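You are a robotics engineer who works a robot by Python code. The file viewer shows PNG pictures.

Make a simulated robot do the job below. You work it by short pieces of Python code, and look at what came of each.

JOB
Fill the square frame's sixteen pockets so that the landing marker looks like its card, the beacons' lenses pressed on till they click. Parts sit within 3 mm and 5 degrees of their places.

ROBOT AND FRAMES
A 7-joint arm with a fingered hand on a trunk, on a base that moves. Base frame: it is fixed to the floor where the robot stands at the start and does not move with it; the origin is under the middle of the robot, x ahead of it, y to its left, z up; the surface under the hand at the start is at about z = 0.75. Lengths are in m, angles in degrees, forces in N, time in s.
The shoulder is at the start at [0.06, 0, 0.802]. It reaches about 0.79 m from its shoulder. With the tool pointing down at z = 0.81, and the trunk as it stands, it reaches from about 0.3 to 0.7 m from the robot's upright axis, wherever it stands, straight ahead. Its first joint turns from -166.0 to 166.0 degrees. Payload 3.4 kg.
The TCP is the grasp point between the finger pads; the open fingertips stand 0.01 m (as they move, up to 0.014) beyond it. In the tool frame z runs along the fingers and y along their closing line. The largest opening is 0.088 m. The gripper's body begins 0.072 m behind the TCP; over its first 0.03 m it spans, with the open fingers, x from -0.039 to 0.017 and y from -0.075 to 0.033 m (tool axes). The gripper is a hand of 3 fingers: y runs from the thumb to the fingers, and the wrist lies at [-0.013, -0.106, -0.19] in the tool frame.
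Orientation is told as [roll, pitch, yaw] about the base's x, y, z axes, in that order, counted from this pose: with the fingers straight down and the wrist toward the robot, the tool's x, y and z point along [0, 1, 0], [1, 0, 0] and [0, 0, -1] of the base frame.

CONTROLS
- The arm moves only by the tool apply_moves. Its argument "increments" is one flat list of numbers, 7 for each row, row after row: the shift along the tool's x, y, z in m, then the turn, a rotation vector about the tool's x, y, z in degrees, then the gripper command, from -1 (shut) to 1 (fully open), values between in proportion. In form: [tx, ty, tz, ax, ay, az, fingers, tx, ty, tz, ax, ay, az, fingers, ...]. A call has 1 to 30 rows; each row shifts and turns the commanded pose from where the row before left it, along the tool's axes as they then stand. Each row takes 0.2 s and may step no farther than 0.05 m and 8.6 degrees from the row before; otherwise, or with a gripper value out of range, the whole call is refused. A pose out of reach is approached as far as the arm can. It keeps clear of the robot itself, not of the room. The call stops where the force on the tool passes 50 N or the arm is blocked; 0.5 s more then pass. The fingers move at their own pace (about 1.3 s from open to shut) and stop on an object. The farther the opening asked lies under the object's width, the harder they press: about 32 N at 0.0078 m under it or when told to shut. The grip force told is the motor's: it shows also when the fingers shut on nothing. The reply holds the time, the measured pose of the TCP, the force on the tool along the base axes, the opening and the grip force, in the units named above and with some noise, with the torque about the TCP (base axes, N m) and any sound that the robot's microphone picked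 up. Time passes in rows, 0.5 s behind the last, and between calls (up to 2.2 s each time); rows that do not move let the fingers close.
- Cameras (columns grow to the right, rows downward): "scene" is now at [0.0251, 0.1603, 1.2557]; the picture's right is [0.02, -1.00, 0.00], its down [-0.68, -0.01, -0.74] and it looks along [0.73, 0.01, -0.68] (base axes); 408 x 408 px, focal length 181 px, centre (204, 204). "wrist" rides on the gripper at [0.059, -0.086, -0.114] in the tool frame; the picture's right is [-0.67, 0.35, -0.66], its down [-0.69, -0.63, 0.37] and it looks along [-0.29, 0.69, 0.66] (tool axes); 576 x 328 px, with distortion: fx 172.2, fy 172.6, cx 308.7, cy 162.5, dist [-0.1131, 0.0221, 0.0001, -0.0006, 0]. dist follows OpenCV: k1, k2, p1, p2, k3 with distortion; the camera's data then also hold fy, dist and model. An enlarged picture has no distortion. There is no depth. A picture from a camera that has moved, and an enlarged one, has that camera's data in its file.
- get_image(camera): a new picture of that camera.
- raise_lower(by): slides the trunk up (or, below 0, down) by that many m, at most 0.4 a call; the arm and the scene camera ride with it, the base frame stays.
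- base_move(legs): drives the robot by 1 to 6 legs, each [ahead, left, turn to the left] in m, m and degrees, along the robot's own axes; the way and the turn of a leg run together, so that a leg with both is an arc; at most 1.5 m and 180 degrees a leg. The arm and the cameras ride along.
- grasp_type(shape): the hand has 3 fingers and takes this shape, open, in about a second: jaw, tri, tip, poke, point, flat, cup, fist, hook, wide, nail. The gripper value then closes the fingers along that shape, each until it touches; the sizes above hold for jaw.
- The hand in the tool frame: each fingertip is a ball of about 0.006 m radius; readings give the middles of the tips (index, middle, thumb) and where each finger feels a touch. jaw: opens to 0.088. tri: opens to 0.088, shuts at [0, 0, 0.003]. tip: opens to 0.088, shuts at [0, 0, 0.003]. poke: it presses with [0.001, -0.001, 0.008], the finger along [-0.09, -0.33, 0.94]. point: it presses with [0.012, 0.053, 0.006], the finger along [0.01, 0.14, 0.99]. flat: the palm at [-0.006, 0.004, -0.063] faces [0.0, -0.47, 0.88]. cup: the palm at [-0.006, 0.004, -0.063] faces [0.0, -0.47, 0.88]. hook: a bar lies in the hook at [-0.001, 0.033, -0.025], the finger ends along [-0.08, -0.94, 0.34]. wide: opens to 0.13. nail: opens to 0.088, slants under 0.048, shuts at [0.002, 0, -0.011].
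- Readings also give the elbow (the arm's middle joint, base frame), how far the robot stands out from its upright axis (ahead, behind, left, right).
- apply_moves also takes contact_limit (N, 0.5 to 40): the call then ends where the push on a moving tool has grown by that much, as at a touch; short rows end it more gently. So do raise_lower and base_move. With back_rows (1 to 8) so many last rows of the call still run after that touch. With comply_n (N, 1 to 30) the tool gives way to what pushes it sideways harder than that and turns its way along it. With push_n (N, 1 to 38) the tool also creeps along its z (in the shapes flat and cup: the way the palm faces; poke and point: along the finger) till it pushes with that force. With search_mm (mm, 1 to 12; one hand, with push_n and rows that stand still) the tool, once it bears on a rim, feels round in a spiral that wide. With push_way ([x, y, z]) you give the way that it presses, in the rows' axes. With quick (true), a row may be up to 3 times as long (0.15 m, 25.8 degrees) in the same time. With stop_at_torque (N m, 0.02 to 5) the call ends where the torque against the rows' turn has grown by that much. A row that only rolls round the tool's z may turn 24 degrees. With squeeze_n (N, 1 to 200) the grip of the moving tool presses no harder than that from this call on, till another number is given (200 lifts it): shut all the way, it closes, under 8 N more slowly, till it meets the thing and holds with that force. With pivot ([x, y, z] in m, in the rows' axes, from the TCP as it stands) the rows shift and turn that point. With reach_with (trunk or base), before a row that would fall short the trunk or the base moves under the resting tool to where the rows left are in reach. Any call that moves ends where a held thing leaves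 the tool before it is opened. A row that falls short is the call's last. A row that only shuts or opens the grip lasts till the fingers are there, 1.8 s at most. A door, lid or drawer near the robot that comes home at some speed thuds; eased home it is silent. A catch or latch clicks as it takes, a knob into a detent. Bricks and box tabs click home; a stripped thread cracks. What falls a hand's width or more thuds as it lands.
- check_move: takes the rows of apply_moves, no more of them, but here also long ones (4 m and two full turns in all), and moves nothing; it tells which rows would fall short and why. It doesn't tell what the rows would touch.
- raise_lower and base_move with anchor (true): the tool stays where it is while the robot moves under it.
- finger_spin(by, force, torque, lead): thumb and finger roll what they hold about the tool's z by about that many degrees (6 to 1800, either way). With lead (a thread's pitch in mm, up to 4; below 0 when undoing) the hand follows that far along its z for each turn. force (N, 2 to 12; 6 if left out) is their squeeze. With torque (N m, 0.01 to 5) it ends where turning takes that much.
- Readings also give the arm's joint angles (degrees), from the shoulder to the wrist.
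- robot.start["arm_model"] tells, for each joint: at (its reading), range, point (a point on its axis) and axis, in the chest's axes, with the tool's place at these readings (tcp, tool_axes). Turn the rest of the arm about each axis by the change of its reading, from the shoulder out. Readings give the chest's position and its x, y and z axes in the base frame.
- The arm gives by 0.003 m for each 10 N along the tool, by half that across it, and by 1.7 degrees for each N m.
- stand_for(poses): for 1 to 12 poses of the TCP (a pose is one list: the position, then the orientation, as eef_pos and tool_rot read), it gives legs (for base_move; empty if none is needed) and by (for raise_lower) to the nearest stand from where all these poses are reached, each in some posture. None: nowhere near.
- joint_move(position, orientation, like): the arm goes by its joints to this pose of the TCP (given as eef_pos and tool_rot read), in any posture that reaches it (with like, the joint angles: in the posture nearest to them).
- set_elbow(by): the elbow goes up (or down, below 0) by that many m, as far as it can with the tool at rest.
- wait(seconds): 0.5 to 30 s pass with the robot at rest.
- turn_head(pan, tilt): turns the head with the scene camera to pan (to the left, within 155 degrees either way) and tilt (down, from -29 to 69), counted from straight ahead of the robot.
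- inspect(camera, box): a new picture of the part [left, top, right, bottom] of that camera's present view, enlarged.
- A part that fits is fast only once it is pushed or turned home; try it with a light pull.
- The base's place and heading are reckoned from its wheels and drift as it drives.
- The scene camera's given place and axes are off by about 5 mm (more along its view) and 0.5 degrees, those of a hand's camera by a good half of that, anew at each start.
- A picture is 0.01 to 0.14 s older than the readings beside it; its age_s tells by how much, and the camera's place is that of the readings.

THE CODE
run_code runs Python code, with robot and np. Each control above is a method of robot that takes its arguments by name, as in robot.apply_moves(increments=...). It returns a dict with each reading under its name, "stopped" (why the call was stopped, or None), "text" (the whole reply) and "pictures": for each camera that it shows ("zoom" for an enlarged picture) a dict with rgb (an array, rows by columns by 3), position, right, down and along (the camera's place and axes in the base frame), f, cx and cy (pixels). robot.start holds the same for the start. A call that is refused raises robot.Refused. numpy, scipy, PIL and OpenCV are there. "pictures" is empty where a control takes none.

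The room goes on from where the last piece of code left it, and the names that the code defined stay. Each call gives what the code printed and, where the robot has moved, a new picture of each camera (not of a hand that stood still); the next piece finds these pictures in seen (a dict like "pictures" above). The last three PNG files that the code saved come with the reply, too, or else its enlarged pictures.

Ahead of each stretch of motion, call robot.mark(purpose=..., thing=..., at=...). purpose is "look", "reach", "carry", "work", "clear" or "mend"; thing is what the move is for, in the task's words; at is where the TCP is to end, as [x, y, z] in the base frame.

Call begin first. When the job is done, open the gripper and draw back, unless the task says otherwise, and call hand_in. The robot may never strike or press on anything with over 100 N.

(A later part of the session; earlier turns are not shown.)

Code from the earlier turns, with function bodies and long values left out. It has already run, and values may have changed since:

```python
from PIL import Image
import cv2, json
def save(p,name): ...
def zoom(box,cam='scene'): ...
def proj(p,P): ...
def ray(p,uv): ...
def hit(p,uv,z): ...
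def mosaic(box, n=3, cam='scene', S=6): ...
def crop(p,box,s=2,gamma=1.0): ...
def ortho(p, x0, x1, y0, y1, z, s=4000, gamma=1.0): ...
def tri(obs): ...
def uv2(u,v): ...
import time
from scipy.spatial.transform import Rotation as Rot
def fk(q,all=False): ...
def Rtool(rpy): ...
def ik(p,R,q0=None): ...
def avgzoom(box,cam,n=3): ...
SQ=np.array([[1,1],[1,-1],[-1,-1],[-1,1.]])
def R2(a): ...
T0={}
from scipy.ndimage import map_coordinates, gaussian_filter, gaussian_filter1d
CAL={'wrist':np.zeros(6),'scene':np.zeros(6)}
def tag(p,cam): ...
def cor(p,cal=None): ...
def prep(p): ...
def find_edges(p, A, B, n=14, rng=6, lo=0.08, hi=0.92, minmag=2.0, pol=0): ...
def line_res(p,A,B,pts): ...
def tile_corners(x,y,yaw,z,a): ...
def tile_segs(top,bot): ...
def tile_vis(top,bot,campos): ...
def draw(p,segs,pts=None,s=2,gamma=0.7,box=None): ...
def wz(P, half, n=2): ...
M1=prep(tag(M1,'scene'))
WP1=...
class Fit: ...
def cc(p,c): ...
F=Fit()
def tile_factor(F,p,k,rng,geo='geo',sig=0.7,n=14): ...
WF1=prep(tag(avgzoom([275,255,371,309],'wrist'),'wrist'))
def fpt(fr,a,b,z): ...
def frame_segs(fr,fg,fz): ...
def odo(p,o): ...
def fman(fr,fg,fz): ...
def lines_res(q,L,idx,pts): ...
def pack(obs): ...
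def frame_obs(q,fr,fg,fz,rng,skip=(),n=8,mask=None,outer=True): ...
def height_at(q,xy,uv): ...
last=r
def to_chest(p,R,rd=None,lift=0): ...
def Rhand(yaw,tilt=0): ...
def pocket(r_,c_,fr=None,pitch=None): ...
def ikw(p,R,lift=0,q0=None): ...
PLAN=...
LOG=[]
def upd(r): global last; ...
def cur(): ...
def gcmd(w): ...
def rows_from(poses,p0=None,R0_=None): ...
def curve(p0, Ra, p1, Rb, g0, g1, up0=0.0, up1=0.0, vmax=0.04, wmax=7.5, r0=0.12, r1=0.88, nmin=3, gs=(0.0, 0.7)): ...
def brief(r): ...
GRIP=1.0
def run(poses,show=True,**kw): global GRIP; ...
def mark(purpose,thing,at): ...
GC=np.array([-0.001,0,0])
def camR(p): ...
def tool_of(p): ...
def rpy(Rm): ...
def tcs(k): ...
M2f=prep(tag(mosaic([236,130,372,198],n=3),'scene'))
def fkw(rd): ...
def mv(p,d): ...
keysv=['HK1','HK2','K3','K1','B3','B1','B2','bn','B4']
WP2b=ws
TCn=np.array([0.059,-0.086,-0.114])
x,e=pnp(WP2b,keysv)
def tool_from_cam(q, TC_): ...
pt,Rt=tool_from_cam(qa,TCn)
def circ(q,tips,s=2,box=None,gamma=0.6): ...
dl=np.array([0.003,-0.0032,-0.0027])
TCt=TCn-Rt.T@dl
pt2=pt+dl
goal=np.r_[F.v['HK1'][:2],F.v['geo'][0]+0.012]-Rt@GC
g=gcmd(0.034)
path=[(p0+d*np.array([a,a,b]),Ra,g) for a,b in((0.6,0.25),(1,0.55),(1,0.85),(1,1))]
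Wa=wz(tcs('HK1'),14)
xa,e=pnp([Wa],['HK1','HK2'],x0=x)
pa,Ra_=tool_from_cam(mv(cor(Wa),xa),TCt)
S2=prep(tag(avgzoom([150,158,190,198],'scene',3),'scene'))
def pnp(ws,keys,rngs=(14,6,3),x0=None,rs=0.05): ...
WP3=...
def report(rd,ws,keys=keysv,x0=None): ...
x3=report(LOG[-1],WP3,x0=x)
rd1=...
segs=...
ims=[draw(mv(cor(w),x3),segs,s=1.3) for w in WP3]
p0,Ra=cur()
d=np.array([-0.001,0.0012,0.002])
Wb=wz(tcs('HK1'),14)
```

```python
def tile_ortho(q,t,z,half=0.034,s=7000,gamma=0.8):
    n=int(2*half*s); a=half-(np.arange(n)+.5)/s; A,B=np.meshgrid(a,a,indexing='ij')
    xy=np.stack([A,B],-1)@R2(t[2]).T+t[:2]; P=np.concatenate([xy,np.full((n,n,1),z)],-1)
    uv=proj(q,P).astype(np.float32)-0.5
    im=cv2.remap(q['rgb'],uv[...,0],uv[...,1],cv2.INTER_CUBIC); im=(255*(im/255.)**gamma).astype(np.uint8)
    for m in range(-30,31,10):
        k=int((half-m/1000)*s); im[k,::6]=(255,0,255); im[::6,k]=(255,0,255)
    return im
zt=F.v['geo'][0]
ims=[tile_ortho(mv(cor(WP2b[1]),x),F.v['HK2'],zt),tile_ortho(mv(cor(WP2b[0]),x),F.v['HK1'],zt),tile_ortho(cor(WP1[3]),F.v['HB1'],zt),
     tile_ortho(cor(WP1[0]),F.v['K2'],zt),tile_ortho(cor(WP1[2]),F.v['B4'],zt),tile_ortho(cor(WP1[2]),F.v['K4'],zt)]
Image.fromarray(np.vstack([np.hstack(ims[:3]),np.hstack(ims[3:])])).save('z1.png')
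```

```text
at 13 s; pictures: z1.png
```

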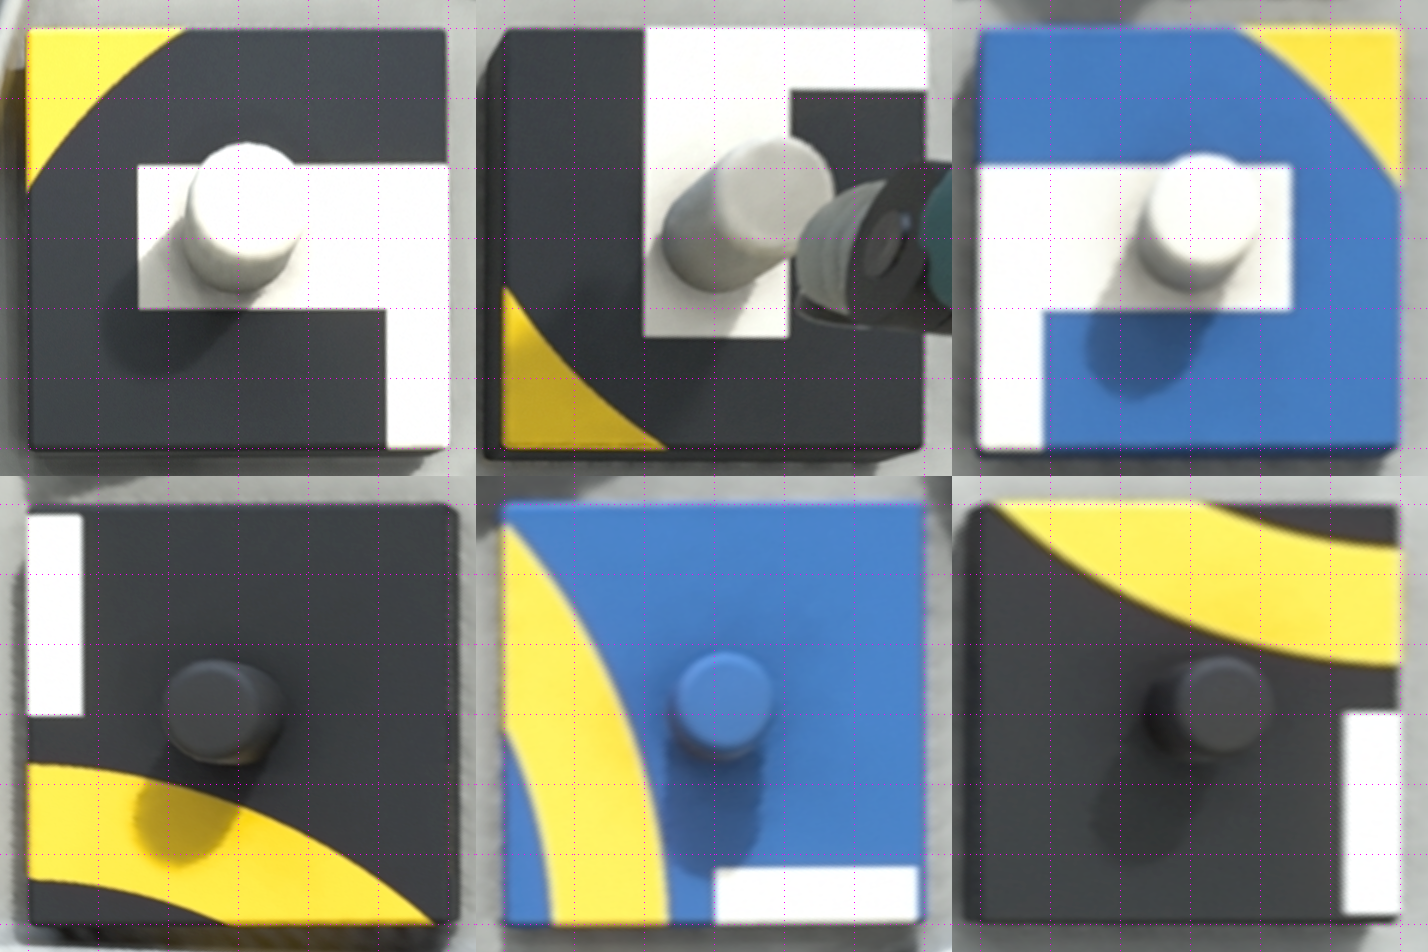

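```python
def measure(q,P,T,rng,minmag=2.0,pol=None):
    N=len(P); out=np.full((N,2),np.nan)
    dep=(P-q['position'])@q['along']; ok=dep>0.02
    if not ok.any(): return out
    uv=np.zeros((N,2)); d=np.ones((N,2)); uv[ok]=proj(q,P[ok]); d[ok]=proj(q,P[ok]+T[ok]*1e-4)-uv[ok]
    d/=np.linalg.norm(d,axis=1,keepdims=True)+1e-15; nn=np.stack([-d[:,1],d[:,0]],1)
    H,W=q['rgb'].shape[:2]; m=rng+4
    ok&=(uv[:,0]>m)&(uv[:,0]<W-m)&(uv[:,1]>m)&(uv[:,1]<H-m); I=np.where(ok)[0]
    if len(I)==0: return out
    s=np.arange(-rng-1.5,rng+1.51,0.25); a=np.array([-2,-1,0,1,2.])
    Q=uv[I,None,None,:]+s[None,:,None,None]*nn[I,None,None,:]+a[None,None,:,None]*d[I,None,None,:]-0.5
    prof=np.stack([map_coordinates(ch,[Q[...,1],Q[...,0]],order=1).mean(2) for ch in q['fl']],-1)
    g=gaussian_filter1d(prof,2,axis=1,order=1,mode='nearest')*4; mag=np.sqrt((g**2).mean(-1))
    if pol is not None:
        pp=pol[I][:,None]; mag=mag*((pp==0)|(np.sign(g.sum(-1))==pp))
    pk=np.zeros_like(mag,bool); pk[:,1:-1]=(mag[:,1:-1]>mag[:,:-2])&(mag[:,1:-1]>=mag[:,2:])
    pk&=(np.abs(s)<=rng)[None]&(mag>minmag)
    sc_=np.where(pk,np.sqrt(mag)*np.exp(-0.5*(s/(0.7*rng))**2)[None],0); j=sc_.argmax(1); good=sc_.max(1)>0; j=np.clip(j,1,len(s)-2); ar=np.arange(len(I))
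    a0,a1,a2=mag[ar,j-1],mag[ar,j],mag[ar,j+1]; den=a0-2*a1+a2; off=np.where(den<0,0.5*(a0-a2)/np.where(den<0,den,-1),0)
    res=uv[I]+nn[I]*(s[j]+off*0.25)[:,None]; out[I[good]]=res[good]; return out
def pt_res(q,P,T,pts):
    n=np.cross(P-q['position'],T); n/=np.hypot(n@q['right'],n@q['down'])[:,None]
    return (ray(q,pts)*n).sum(1)*q['f']
PAT0=np.array([1.39,1.14,0.34,0.66,0.72,0.175,0.16,1.5,1.94])
def pat_all(pat):
    ro,ri,h0,h1,hl,hc,mw,m0,m1=pat; P=[]; T=[]
    t=np.arange(0,2*np.pi,2*np.pi/220)+0.007
    for rr in (ro,ri): P.append(rr*np.stack([np.cos(t),np.sin(t)],1)); T.append(np.stack([-np.sin(t),np.cos(t)],1))
    def seg(A,B,n,e):
        A=np.array(A,float);B=np.array(B,float); u=np.linspace(e,1-e,n)[:,None]; P.append(A+(B-A)*u); T.append(np.tile((B-A)/np.linalg.norm(B-A),(n,1)))
    for sa in (1,-1):
        for sb in (1,-1):
            seg((0,sb*h1),(sa*hl,sb*h1),16,.06); seg((sa*hl,sb*h0),(sa*hl,sb*h1),7,.15); seg((sa*hc,sb*h0),(sa*hl,sb*h0),12,.08); seg((sa*hc,0),(sa*hc,sb*h0),7,.15)
            seg((sa*m0,sb*mw),(sa*m1,sb*mw),10,.1); seg((sa*m0,0),(sa*m0,sb*mw),3,.3); seg((sb*mw,sa*m0),(sb*mw,sa*m1),10,.1); seg((0,sa*m0),(sb*mw,sa*m0),3,.3)
    return np.vstack(P),np.vstack(T)
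_P0,_T0=pat_all(PAT0); NE=18
def tile_model(cell,a,h,pitch,pat):
    # local frame: origin at the top face's middle, x far, y left, z up
    u=np.linspace(0.07,0.93,NE)[:,None]; P=[]; T=[]; C=[]
    for lev,z in enumerate((0,-h)):
        for i in range(4):
            A,B=SQ[i]*a,SQ[(i+1)%4]*a; P.append(np.c_[A+(B-A)*u,np.full(NE,z)]); T.append(np.tile(np.r_[(B-A)/2/a,0],(NE,1))); C+=[i+4*lev]*NE
    if not(cell[0] in(0,3) and cell[1] in(0,3)):
        c=np.array([1.5-cell[0],1.5-cell[1]]); sel=np.abs(_P0-c).max(1)<0.435
        Pp,Tp=pat_all(pat) if pat is not PAT0 else (_P0,_T0)
        P.append(np.c_[(Pp[sel]-c)*pitch,np.zeros(sel.sum())]); T.append(np.c_[Tp[sel],np.zeros(sel.sum())]); C+=[8]*int(sel.sum())
    return np.vstack(P),np.vstack(T),np.array(C)
def knob_of(cell):
    if cell[0] in(0,3) and cell[1] in(0,3): return 0.015,0.021
    return (0.008,0.0145) if (cell[0] in(1,2) and cell[1] in(1,2)) else (0.007,0.0145)
def visible(P,C,cam,cell,a):
    ok=np.ones(len(P),bool)
    for i in range(4):
        n=np.r_[(SQ[i]+SQ[(i+1)%4])/2,0]; v=cam-n*a; cs=n@v/np.linalg.norm(v)
        if cs<0.15: ok&=C!=i+4
        if 0.0<cs<0.15: ok&=C!=i
    rk,hk=knob_of(cell); v=cam-P
    for z in np.linspace(0,hk+0.001,8):
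        Q=P+v*((z-P[:,2])/v[:,2])[:,None]; ok&=np.hypot(Q[:,0],Q[:,1])>rk+0.0012
    return ok
def Rz(a): return Rot.from_euler('z',a,degrees=True).as_matrix()
STN={'s1':WP1[:6],'s2':WP2b,'s3':WP3}
B=Fit(); B.var('wrist',CAL['wrist'],mean=np.zeros(6),sig=[.25,.25,.25,2,2,3]); B.var('scene',CAL['scene'],mean=np.zeros(6),sig=[.4,.4,.4,4,4,6])
B.var('geo',[*F.v['geo'],0.0648],sig=[.01,.002,.003,.003]); B.var('pat',PAT0,sig=0.01)
for k in T0: B.var(k,[*F.v[k][:2],F.v[k][2]-PLAN[k][1]],sig=[.05,.05,10])
B.var('s1',np.zeros(6),sig=[.02,.02,.02,.3,.3,.3]); B.var('s2',x,mean=np.zeros(6),sig=[.02,.02,.02,.3,.3,.3]); B.var('s3',x3,mean=np.zeros(6),sig=[.02,.02,.02,.3,.3,.3]); B.var('sc',np.zeros(6),sig=1e-4)
def add_tile(B,p,st,k,rng,sig=0.8):
    cell=PLAN[k][0]; g=B.v['geo']; t=B.v[k]; q=mv(cc(p,B.v[p['cam']]),B.v[st])
    P,T,C=tile_model(cell,g[1],g[2],g[3],B.v['pat']); Rm=Rz(t[2]); o=np.r_[t[:2],g[0]]
    I=np.where(visible(P,C,Rm.T@(q['position']-o),cell,g[1]))[0]
    pts=measure(q,P[I]@Rm.T+o,T[I]@Rm.T,rng); good=~np.isnan(pts[:,0]); I=I[good]; pts=pts[good]
    if len(I)<6: return
    def fn(c,d,g,pat,t):
        P,T,C=tile_model(cell,g[1],g[2],g[3],pat); Rm=Rz(t[2])
        return pt_res(mv(cc(p,c),d),P[I]@Rm.T+np.r_[t[:2],g[0]],T[I]@Rm.T,pts)/sig
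    B.add([p['cam'],st,'geo','pat',k],fn)
t0=time.time()
vis={'s1':list(T0),'s2':keysv,'s3':keysv}
for st,ws in STN.items():
    for w in ws:
        for k in vis[st]: add_tile(B,w,st,k,3)
for k in T0: add_tile(B,M1,'sc',k,2.5)
B.solve(4); print(time.time()-t0)
for k in('wrist','scene','geo','pat','s1','s2','s3'): print(k,B.v[k].round(5),B.sd[k].round(4))
print(np.median(np.abs(B.r)),len(B.r))
```

```text
22.956937789916992
wrist [ 0.33239  0.0855  -0.31137 -3.42197 -1.66879 -3.95974] [0.1094 0.0624 0.109  1.5409 1.3416 1.8465]
scene [-0.09572 -0.59551  0.30416 -1.42511 -2.70437  1.32916] [0.021  0.0956 0.1342 1.9668 1.4979 2.19  ]
geo [0.76177 0.02979 0.00945 0.06417] [0.0021 0.     0.     0.0001]
pat [1.39565 1.13792 0.34173 0.66184 0.7208  0.17437 0.16    1.49678 1.94   ] [0.0004 0.0003 0.0005 0.0004 0.0005 0.0006 0.0005 0.0011 0.01  ]
s1 [-0.00097 -0.02543  0.02497 -0.31436 -0.13433 -0.01567] [0.0178 0.0174 0.0135 0.2779 0.2774 0.2914]
s2 [ 0.00574  0.00791  0.00161 -0.01822  0.06213 -0.06763] [0.017  0.016  0.0137 0.2069 0.2074 0.1997]
s3 [ 0.00161  0.01494 -0.024    0.32098  0.06262  0.07328] [0.0169 0.016  0.0137 0.2058 0.2071 0.2252]
0.3516100541656536 8108
at 13 s; pictures: none, as the robot has not moved
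```

```python
CAL['wrist']=B.v['wrist'].copy(); CAL['scene']=B.v['scene'].copy(); TCt=np.array([0.0622,-0.0883,-0.117])
PAT=B.v['pat'].copy(); GEO=B.v['geo'].copy(); TILE={k:B.v[k].copy() for k in T0}
def tcs(k): return tile_corners(*TILE[k],GEO[0],GEO[1])
def tool_of(p): return tool_from_cam(cor(p),TCt)
# frame
G=Fit(); G.var('fr',F.v['fr']+[-0.002,0.001,0],sig=[.02,.02,2]); G.var('fg',[0.0642,0.0015,0.127,0.1387],sig=[.002,.00003,.005,.005]); G.var('fz',F.v['fz']+[0.0043,0,0,0],sig=[.003,.002,.002,.0001])
skipM2=[(0,0),(1,0),(2,0),(3,0),(2,1),(3,1),(3,2),(2,2)]
for rng in (4,3,2):
    G.fac=[]
    for w,sk in ((M2f,skipM2),(WF1,()),(WP1[6],())):
        q=cor(w); i1,p1=pack(frame_obs(q,G.v['fr'],G.v['fg'],G.v['fz'],rng,skip=sk))
        G.add(['fr','fg','fz'],lambda fr,fg,fz,q=q,i1=i1,p1=p1:lines_res(q,frame_segs(fr,fg,fz)[0],i1,p1)/0.7)
    G.solve(4); print({k:G.v[k].round(5) for k in G.v},np.median(np.abs(G.r)))
FR,FG,FZ=G.v['fr'].copy(),G.v['fg'].copy(),G.v['fz'].copy()
def fit_tile(ws,cell,o,Rm,rngs=(16,8,4,2.5),tilt=1.5,zs=0.003,excl=None):
    # 6-dof fit of a tile near pose (o,Rm); returns pose, residual, points
    P,T,C=tile_model(cell,GEO[1],GEO[2],GEO[3],PAT); qs=[cor(w) for w in ws]; d=np.zeros(6)
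    def pose(d): return o+d[3:]/1000,Rot.from_rotvec(np.radians(d[:3])).as_matrix()@Rm
    for n_,rng in enumerate(rngs):
        G=Fit(); tl=tilt if rng<6 else min(tilt,0.3); G.var('d',d,mean=np.zeros(6),sig=[tl,tl,6,6,6,zs*1000 if rng<6 else min(zs*1000,0.7)]); o1,R1=pose(d); dbg=[]
        for q in qs:
            I=np.where(visible(P,C,R1.T@(q['position']-o1),cell,GEO[1]))[0]
            if rng>6: I=I[(C[I]==8)|(C[I]>=4)|~np.isin(C[I]+4,C[I])]
            if excl is not None: I=I[~excl(q,P[I]@R1.T+o1)]
            pts=measure(q,P[I]@R1.T+o1,T[I]@R1.T,rng); good=~np.isnan(pts[:,0]); I=I[good]; pts=pts[good]; dbg.append(pts)
            def fn(d,q=q,I=I,pts=pts):
                o2,R2_=pose(d); return pt_res(q,P[I]@R2_.T+o2,T[I]@R2_.T,pts)/max(rng/4,0.7)
            if len(I): G.add(['d'],fn)
        G.solve(6); d=G.v['d']
    o1,R1=pose(d); return o1,R1,dict(res=np.median(np.abs(G.r))*0.7,n=len(G.r),sd=G.sd['d'],pts=dbg,P=P@R1.T+o1,C=C)
def show_fit(w,info,j=0,s=2,gamma=0.7):
    q=cor(w); im=draw(q,[],info['pts'][j],s=s,gamma=gamma)
    for uv in proj(q,info['P'][info['C']!=-1]): cv2.circle(im,tuple(int(v) for v in ((uv*s-0.5)*16).round()),16,(255,0,255),-1,cv2.LINE_AA,4)
    return im
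pt_,Rt_=tool_of(Wb)
o,Rm,info=fit_tile([Wb],(2,1),np.r_[(pt_+Rt_@[0.006,0.001,0])[:2],GEO[0]],Rz(TILE['HK1'][2]))
print('tool',pt_.round(4),'tile',o.round(4),Rot.from_matrix(Rm).as_euler('xyz',degrees=True).round(2),'was',TILE['HK1'].round(4),GEO[0])
print('in tool',(Rt_.T@(o-pt_)).round(4),info['res'],info['n'],info['sd'].round(2))
Image.fromarray(show_fit(Wb,info)).save('z1.png')
pa,Ra_=tool_of(Wa); print('before closing: knob in tool',(Ra_.T@(np.r_[TILE['HK1'][:2],GEO[0]]-pa)).round(4),'tool then',pa.round(4))
```

```text
{'fr': array([ 0.73375, -0.17112, 20.69349]), 'fg': array([0.06387, 0.00148, 0.12711, 0.13874]), 'fz': array([0.76286, 0.00599, 0.00752, 0.01   ])} 0.3896232725576548
{'fr': array([ 0.73439, -0.17289, 20.69801]), 'fg': array([0.06415, 0.00148, 0.12712, 0.13872]), 'fz': array([0.76279, 0.0058 , 0.00769, 0.01   ])} 0.26528486759551295
{'fr': array([ 0.73488, -0.17369, 20.68026]), 'fg': array([0.06446, 0.00151, 0.12699, 0.1386 ]), 'fz': array([0.76252, 0.00572, 0.0079 , 0.01   ])} 0.25993525756583
tool [0.67   0.2806 0.7744] tile [0.6724 0.2855 0.7634] [ 0.1   0.08 21.44] was [ 0.6693  0.281  20.3923] 0.7617723938840921
in tool [0.0047 0.0027 0.011 ] 0.38479055587518707 133 [0.19 0.17 0.11 0.11 0.07 0.19]
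before closing: knob in tool [ 0.0012 -0.0013  0.01  ] tool then [0.6707 0.2799 0.7718]
at 13 s; pictures: z1.png
```

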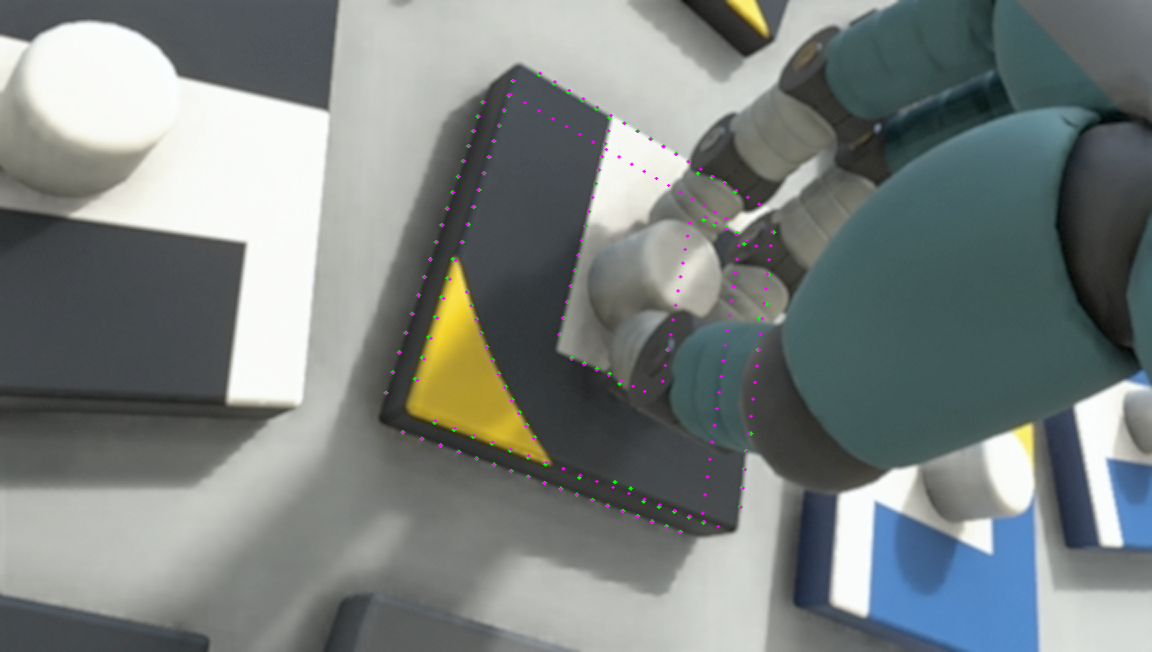

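```python
inh=(Rt_.T@(o-pt_),Rt_.T@Rm)
p0,Ra=cur(); mark('carry','black centre tile',p0+[0,0,0.02])
r=run([(p0+[0,0,z],Ra,-1.0) for z in (0.004,0.012,0.02)])
def wcam(): return tag(robot.get_image(camera='wrist')['pictures']['wrist'],'wrist')
def inhand(cell,inh,half=12,**kw):
    pt_,Rt_=tool_of(wcam()); o=pt_+Rt_@inh[0]; Rm=Rt_@inh[1]
    cs=np.c_[SQ*GEO[1],np.zeros(4)]@Rm.T+o
    w=wz(np.vstack([cs,cs-[0,0,0.01]]),half)
    o,Rm,info=fit_tile([w],cell,o,Rm,**kw)
    new=(Rt_.T@(o-pt_),Rt_.T@Rm)
    print('tile',o.round(4),Rot.from_matrix(Rm).as_euler('xyz',degrees=True).round(2),'in tool',new[0].round(4),'turn vs guess',np.degrees(Rot.from_matrix(new[1]@inh[1].T).as_rotvec()).round(2),'res',round(info['res'],2),info['n'],info['sd'].round(2))
    return new,o,Rm,w,info
inh2,o,Rm,w,info=inhand((2,1),inh)
Image.fromarray(show_fit(w,info)).save('z1.png')
```

```text
t: 13.9 | eef_pos: [0.6681, 0.2808, 0.7954] | tool_rot: [0.1, 0.0, 4.1] | wrist_force: [1.0, -0.3, -0.1] | torque: [-0.01, 0.03, 0.03] | width: 0.0063 | gripper_force: 9.9 | joint angles: [-4.7, -3.4, 17.4, 114.0, -31.8, 43.5, 57.5] | chest position: [0.2742, 0.0167, 0.8012]
    fingertips: [[0.004, 0.0126, 0.0027], [-0.0091, -0.0012, 0.0013], [-0.0005, -0.0088, 0.0018]]
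    touch: [[0.0038, 0.0097, 0.0027], -, [0.002, -0.005, 0.0021]]
    joints allow a turn about the tool's z of: [110.0, -170.0]
tile [0.6712 0.2853 0.7816] [-1.09  1.03 20.02] in tool [0.0042 0.0032 0.0119] turn vs guess [ 0.46 -1.39  1.36] res 0.39 137 [0.18 0.17 0.11 0.11 0.07 0.19]
at 14 s; pictures: scene, wrist, z1.png
```

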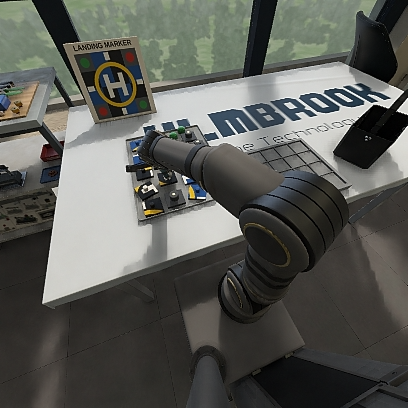

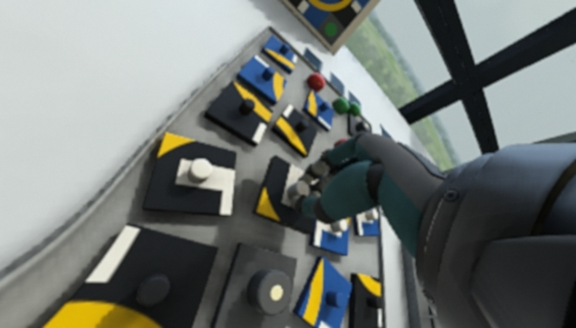

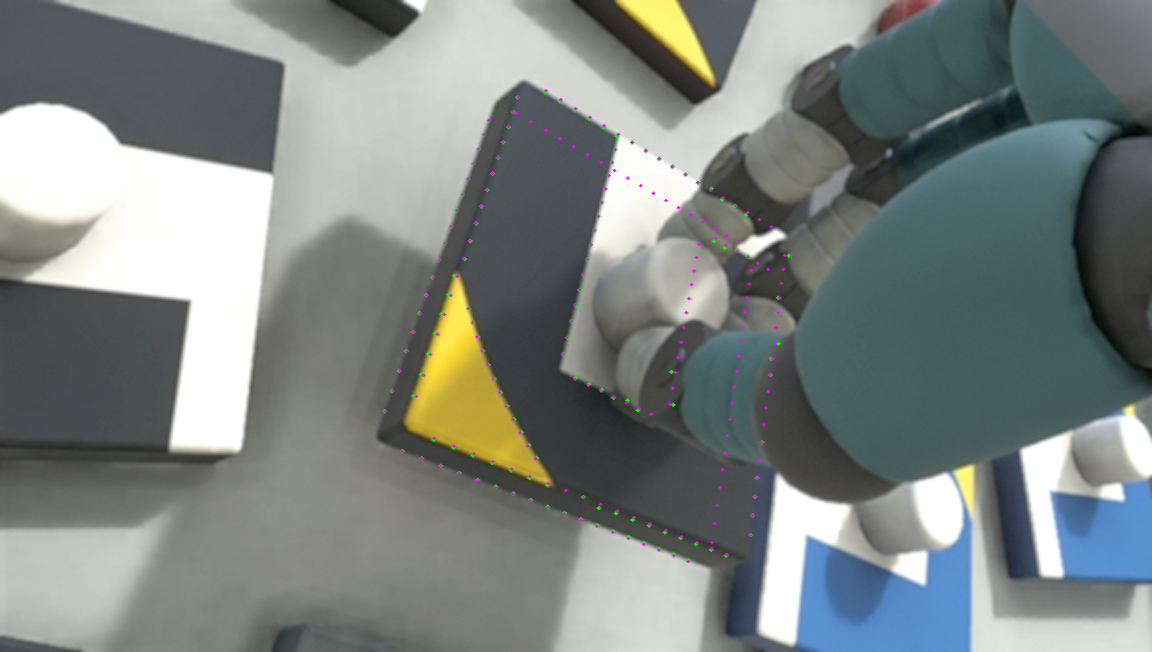

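```python
def cur(): return tool_of(wcam())
ERR=[]
def run(poses,show=True,**kw):
    global GRIP
    p0,Ra=cur()
    r=upd(robot.apply_moves(increments=rows_from(poses,p0,Ra),**kw)); GRIP=poses[-1][2]
    p1,Rb=cur(); e=(p1-poses[-1][0])*1000; er=np.degrees(Rot.from_matrix(Rb@poses[-1][1].T).as_rotvec())
    ERR.append((r['t'],p0,poses[-1][0],e,er,r['stopped']))
    if show: brief(r); print('    at',p1.round(4),'miss mm',e.round(2),'deg',er.round(2))
    return r
def pocket(r_,c_): return fpt(FR,(1.5-r_)*FG[0],(1.5-c_)*FG[0],0)[:2]
def tool_for(o,Rm,inh):
    Rt=Rm@inh[1].T; return o-Rt@inh[0],Rt
print('lift moved',(cur()[0]-pt_).round(4))
o_h=np.r_[pocket(2,1),FZ[0]+GEO[2]+0.020]
tp,tR=tool_for(o_h,Rz(FR[2]),inh2); print(tp,rpy(tR))
p0,Ra=cur(); path=curve(p0,Ra,tp,tR,-1,-1,up0=0.07,up1=0.07)
print(len(path),robot.check_move(increments=rows_from(path,p0,Ra))['text'])
mark('carry','black centre tile',tp)
r=run(path+[path[-1]])
inh3,o,Rm,w,info=inhand((2,1),inh2)
L,N,K=frame_segs(FR,FG,FZ); Lt=[l for l,k in zip(L,K) if k[2]]
pc=np.array([fpt(FR,a,b,FZ[0]) for a in(-0.14,0.07) for b in(-0.0,0.14)])
WFa=wz(pc,4)
Image.fromarray(show_fit(w,info)).save('z1.png'); Image.fromarray(draw(cor(w),Lt)).save('z2.png'); Image.fromarray(draw(cor(WFa),Lt)).save('z3.png')
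```

```text
lift moved [-0.0017  0.0003  0.0191]
[ 0.69040403 -0.15969504  0.80375084] [ 1.41595438 -0.64978416  4.64870287]
17 every row is in reach
fingertips at the last pose, as now bent (base frame): [[0.704, -0.155, 0.802], [0.691, -0.169, 0.803], [0.683, -0.161, 0.803]]
t: 17.8 | eef_pos: [0.6905, -0.1634, 0.8058] | tool_rot: [1.3, -0.5, 4.7] | wrist_force: [-0.1, 0.7, 0.4] | torque: [-0.03, -0.01, 0.01] | width: 0.0023 | gripper_force: 4.7 | joint angles: [-32.4, -10.8, -88.8, 108.4, 20.5, 45.8, -53.4] | chest position: [0.2743, 0.0161, 0.8011]
    fingertips: [[0.0049, 0.0117, 0.0046], [-0.0089, -0.0025, 0.0017], [-0.0002, -0.0099, 0.0035]]
    touch: [[0.0043, 0.0077, 0.0039], -, [0.0009, -0.0055, 0.0025]]
    joints allow a turn about the tool's z of: [170.0, -100.0]
    at [ 0.6918 -0.1628  0.8043] miss mm [ 1.39 -3.14  0.56] deg [-0.13  0.04 -0.02]
tile [ 0.6932 -0.1573  0.7921] [-0.09  0.2  24.98] in tool [0.0051 0.0018 0.0124] turn vs guess [ 0.21  0.03 -4.32] res 0.29 131 [0.19 0.17 0.11 0.11 0.07 0.19]
at 18 s; pictures: scene, wrist, z1.png, z2.png, z3.png
```

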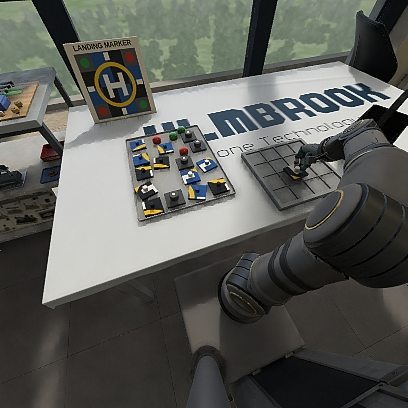

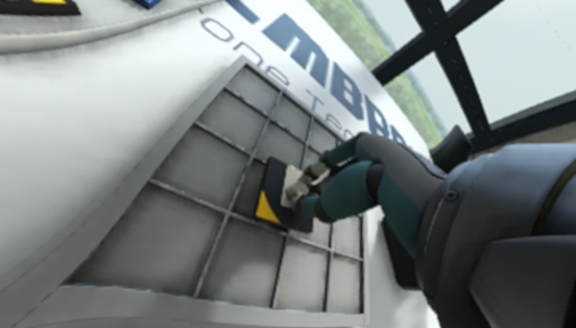

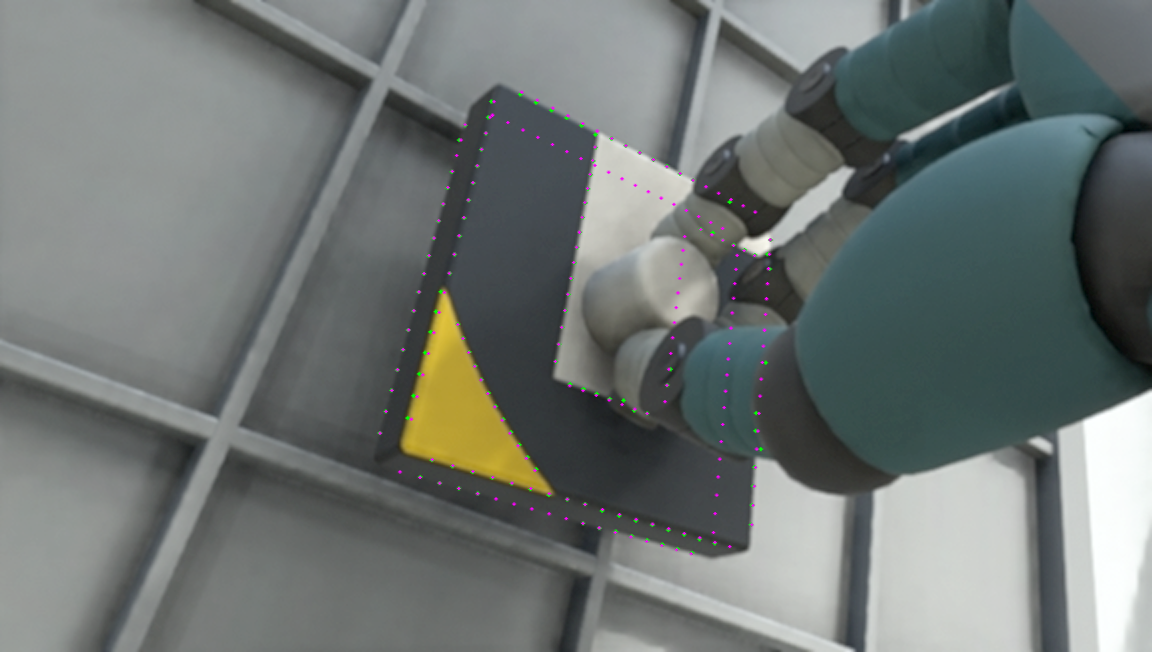

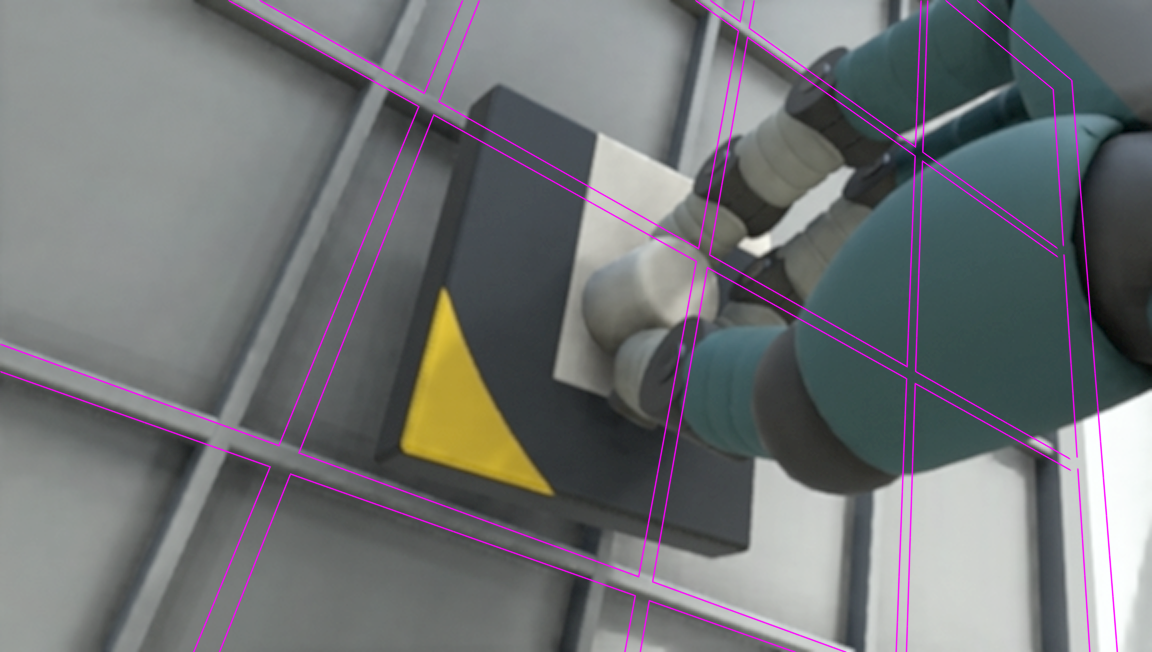

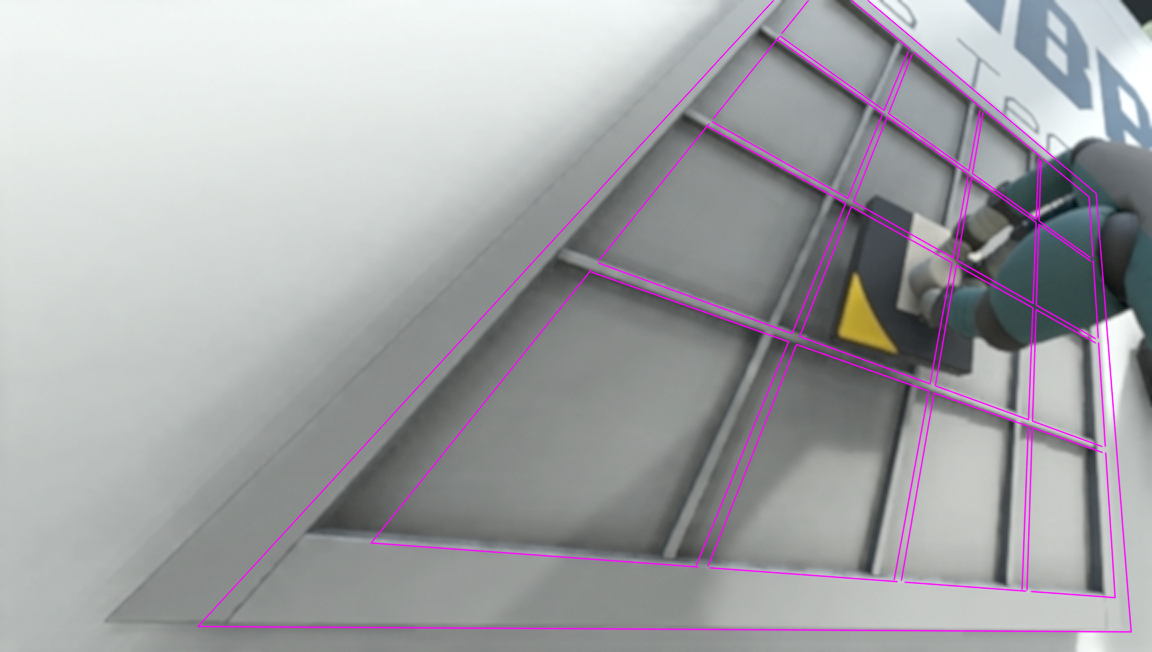

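```python
print(last['elbow'],last['stands out'])
q=cor(WFa)
G=Fit(); G.var('fr',FR,sig=[.02,.02,2]); G.var('fg',[0.0642,0.0015,0.127,0.1387],sig=[.0005,.00003,.001,.001]); G.var('fz',[0.762,0.0057,0.0078,0.01],sig=[.003,.0005,.0005,.0001])
def mp(fr,fg,fz):
    p,w,ri,ro=fg; zd=fz[0]+fz[1]; zr=fz[0]+fz[2]
    return np.array([fpt(fr,*a) for a in [(-p,p,zd),(0,p,zd),(p,p,zd),(-p,0,zd),(-ri,ri,zr),(-ro,ro,zr)]])
um=np.array([(768,330),(832,195),(872,103),(912,377),(305,533),(105,621)])/2
G.add(['fr','fg','fz'],lambda fr,fg,fz:(proj(q,mp(fr,fg,fz))-um).ravel(),robust=False); G.solve(6); print({k:G.v[k].round(5) for k in G.v},G.r.round(1))
WFs=[w,wz(np.array([fpt(FR,a,b,FZ[0]) for a in(0.0,0.14) for b in(0.0,0.15)]),4),wz(np.array([fpt(FR,a,b,FZ[0]) for a in(-0.13,0.0) for b in(0.05,0.14)]),4),wz(np.array([fpt(FR,a,b,FZ[0]) for a in(-0.14,-0.05) for b in(-0.14,0.08)]),4)]
# outline of the hand and held tile in the wrist camera (undistorted, normalised)
def npts(p,uv): uv=np.asarray(uv,float); return np.stack([(uv[:,0]-p['cx'])/p['f'],(uv[:,1]-p['cy'])/p['f']],1)
HAND=npts(w,np.array([(635,230),(690,150),(780,60),(900,-30),(1100,-120),(2500,-300),(2500,1500),(1500,800),(1130,410),(900,490),(820,510),(740,475),(640,440),(600,400),(600,330)])/2)
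def in_poly(poly,pts,m=0.0): return np.array([cv2.pointPolygonTest((poly*1000).astype(np.float32),(float(a*1000),float(b*1000)),True)>-m*1000 for a,b in pts],bool)
def free_mask(q,solids=()):
    polys=[HAND]+[cv2.convexHull(npts(q,proj(q,S)).astype(np.float32))[:,0] for S in solids]
    def f(pts):
        n=npts(q,pts); ok=np.ones(len(pts),bool)
        for pl in polys: ok&=~in_poly(pl,n,0.012)
        return ok
    return f
def box_pts(o,Rm):
    cs=np.c_[SQ*GEO[1],np.zeros(4)]; return np.vstack([cs,cs-[0,0,GEO[2]]])@Rm.T+o
G.var('d',np.zeros(6),sig=[.1,.1,.001,.001,.001,.001]); G.prior['fg']=(G.v['fg'].copy(),np.array([.002,.0005,.003,.003])); G.prior['fz']=(G.v['fz'].copy(),np.array([.003,.002,.002,.0001]))
for rng in (4,3,2.5):
    G.fac=[]; dbg=[]
    for ww in WFs:
        q=cor(ww); i1,p1=pack(frame_obs(mv(q,G.v['d']),G.v['fr'],G.v['fg'],G.v['fz'],rng,mask=free_mask(q,[box_pts(o,Rm)]))); dbg.append(p1)
        G.add(['fr','fg','fz','d'],lambda fr,fg,fz,d,q=q,i1=i1,p1=p1:lines_res(mv(q,d),frame_segs(fr,fg,fz)[0],i1,p1)/0.7)
    G.solve(4); print({k:G.v[k].round(5) for k in G.v},np.median(np.abs(G.r)),len(G.r))
L,N,K=frame_segs(G.v['fr'],G.v['fg'],G.v['fz']); Lt=[l for l,k in zip(L,K) if k[2]]
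ims=[draw(mv(cor(ww),G.v['d']),Lt,p1,s=1.4) for ww,p1 in zip(WFs,dbg)]
Image.fromarray(np.vstack([np.hstack(ims[i:i+2]) for i in (0,2)])).save('w1.png')
M3f=prep(tag(mosaic([236,134,372,214],n=2),'scene'))
Image.fromarray(draw(cor(M3f),Lt,s=1.8,box=[0,0,816,520])).save('z2.png')
```

```text
[0.3307, -0.0196, 1.0605] [0.361, 0.28, 0.265, 0.36]
{'fr': array([ 0.73207, -0.16437, 20.76166]), 'fg': array([0.0641 , 0.0015 , 0.12696, 0.13883]), 'fz': array([0.76116, 0.00567, 0.0078 , 0.01   ])} [ 0.8 -0.8 -0.7 -1.2 -0.9  0.8  0.6  1.5 -0.  -0.1  0.  -0. ]
{'fr': array([ 0.73157, -0.16495, 20.64798]), 'fg': array([0.06433, 0.00122, 0.12683, 0.1388 ]), 'fz': array([0.76122, 0.00628, 0.00893, 0.01   ]), 'd': array([-0.0446 ,  0.15172, -0.     ,  0.     , -0.     , -0.     ])} 0.7429875225077168 593
{'fr': array([ 0.73214, -0.16478, 20.64914]), 'fg': array([0.06443, 0.00141, 0.12712, 0.13907]), 'fz': array([0.76173, 0.00578, 0.0084 , 0.01   ]), 'd': array([ 0.08419,  0.07729, -0.     ,  0.     , -0.     , -0.     ])} 0.5031875591146082 603
{'fr': array([ 0.73194, -0.16437, 20.64606]), 'fg': array([0.06439, 0.00148, 0.12729, 0.13918]), 'fz': array([0.76184, 0.0055 , 0.00764, 0.01   ]), 'd': array([ 0.23861,  0.15801, -0.     ,  0.     , -0.     , -0.     ])} 0.2452056972011602 617
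at 18 s; pictures: w1.png, z2.png
```

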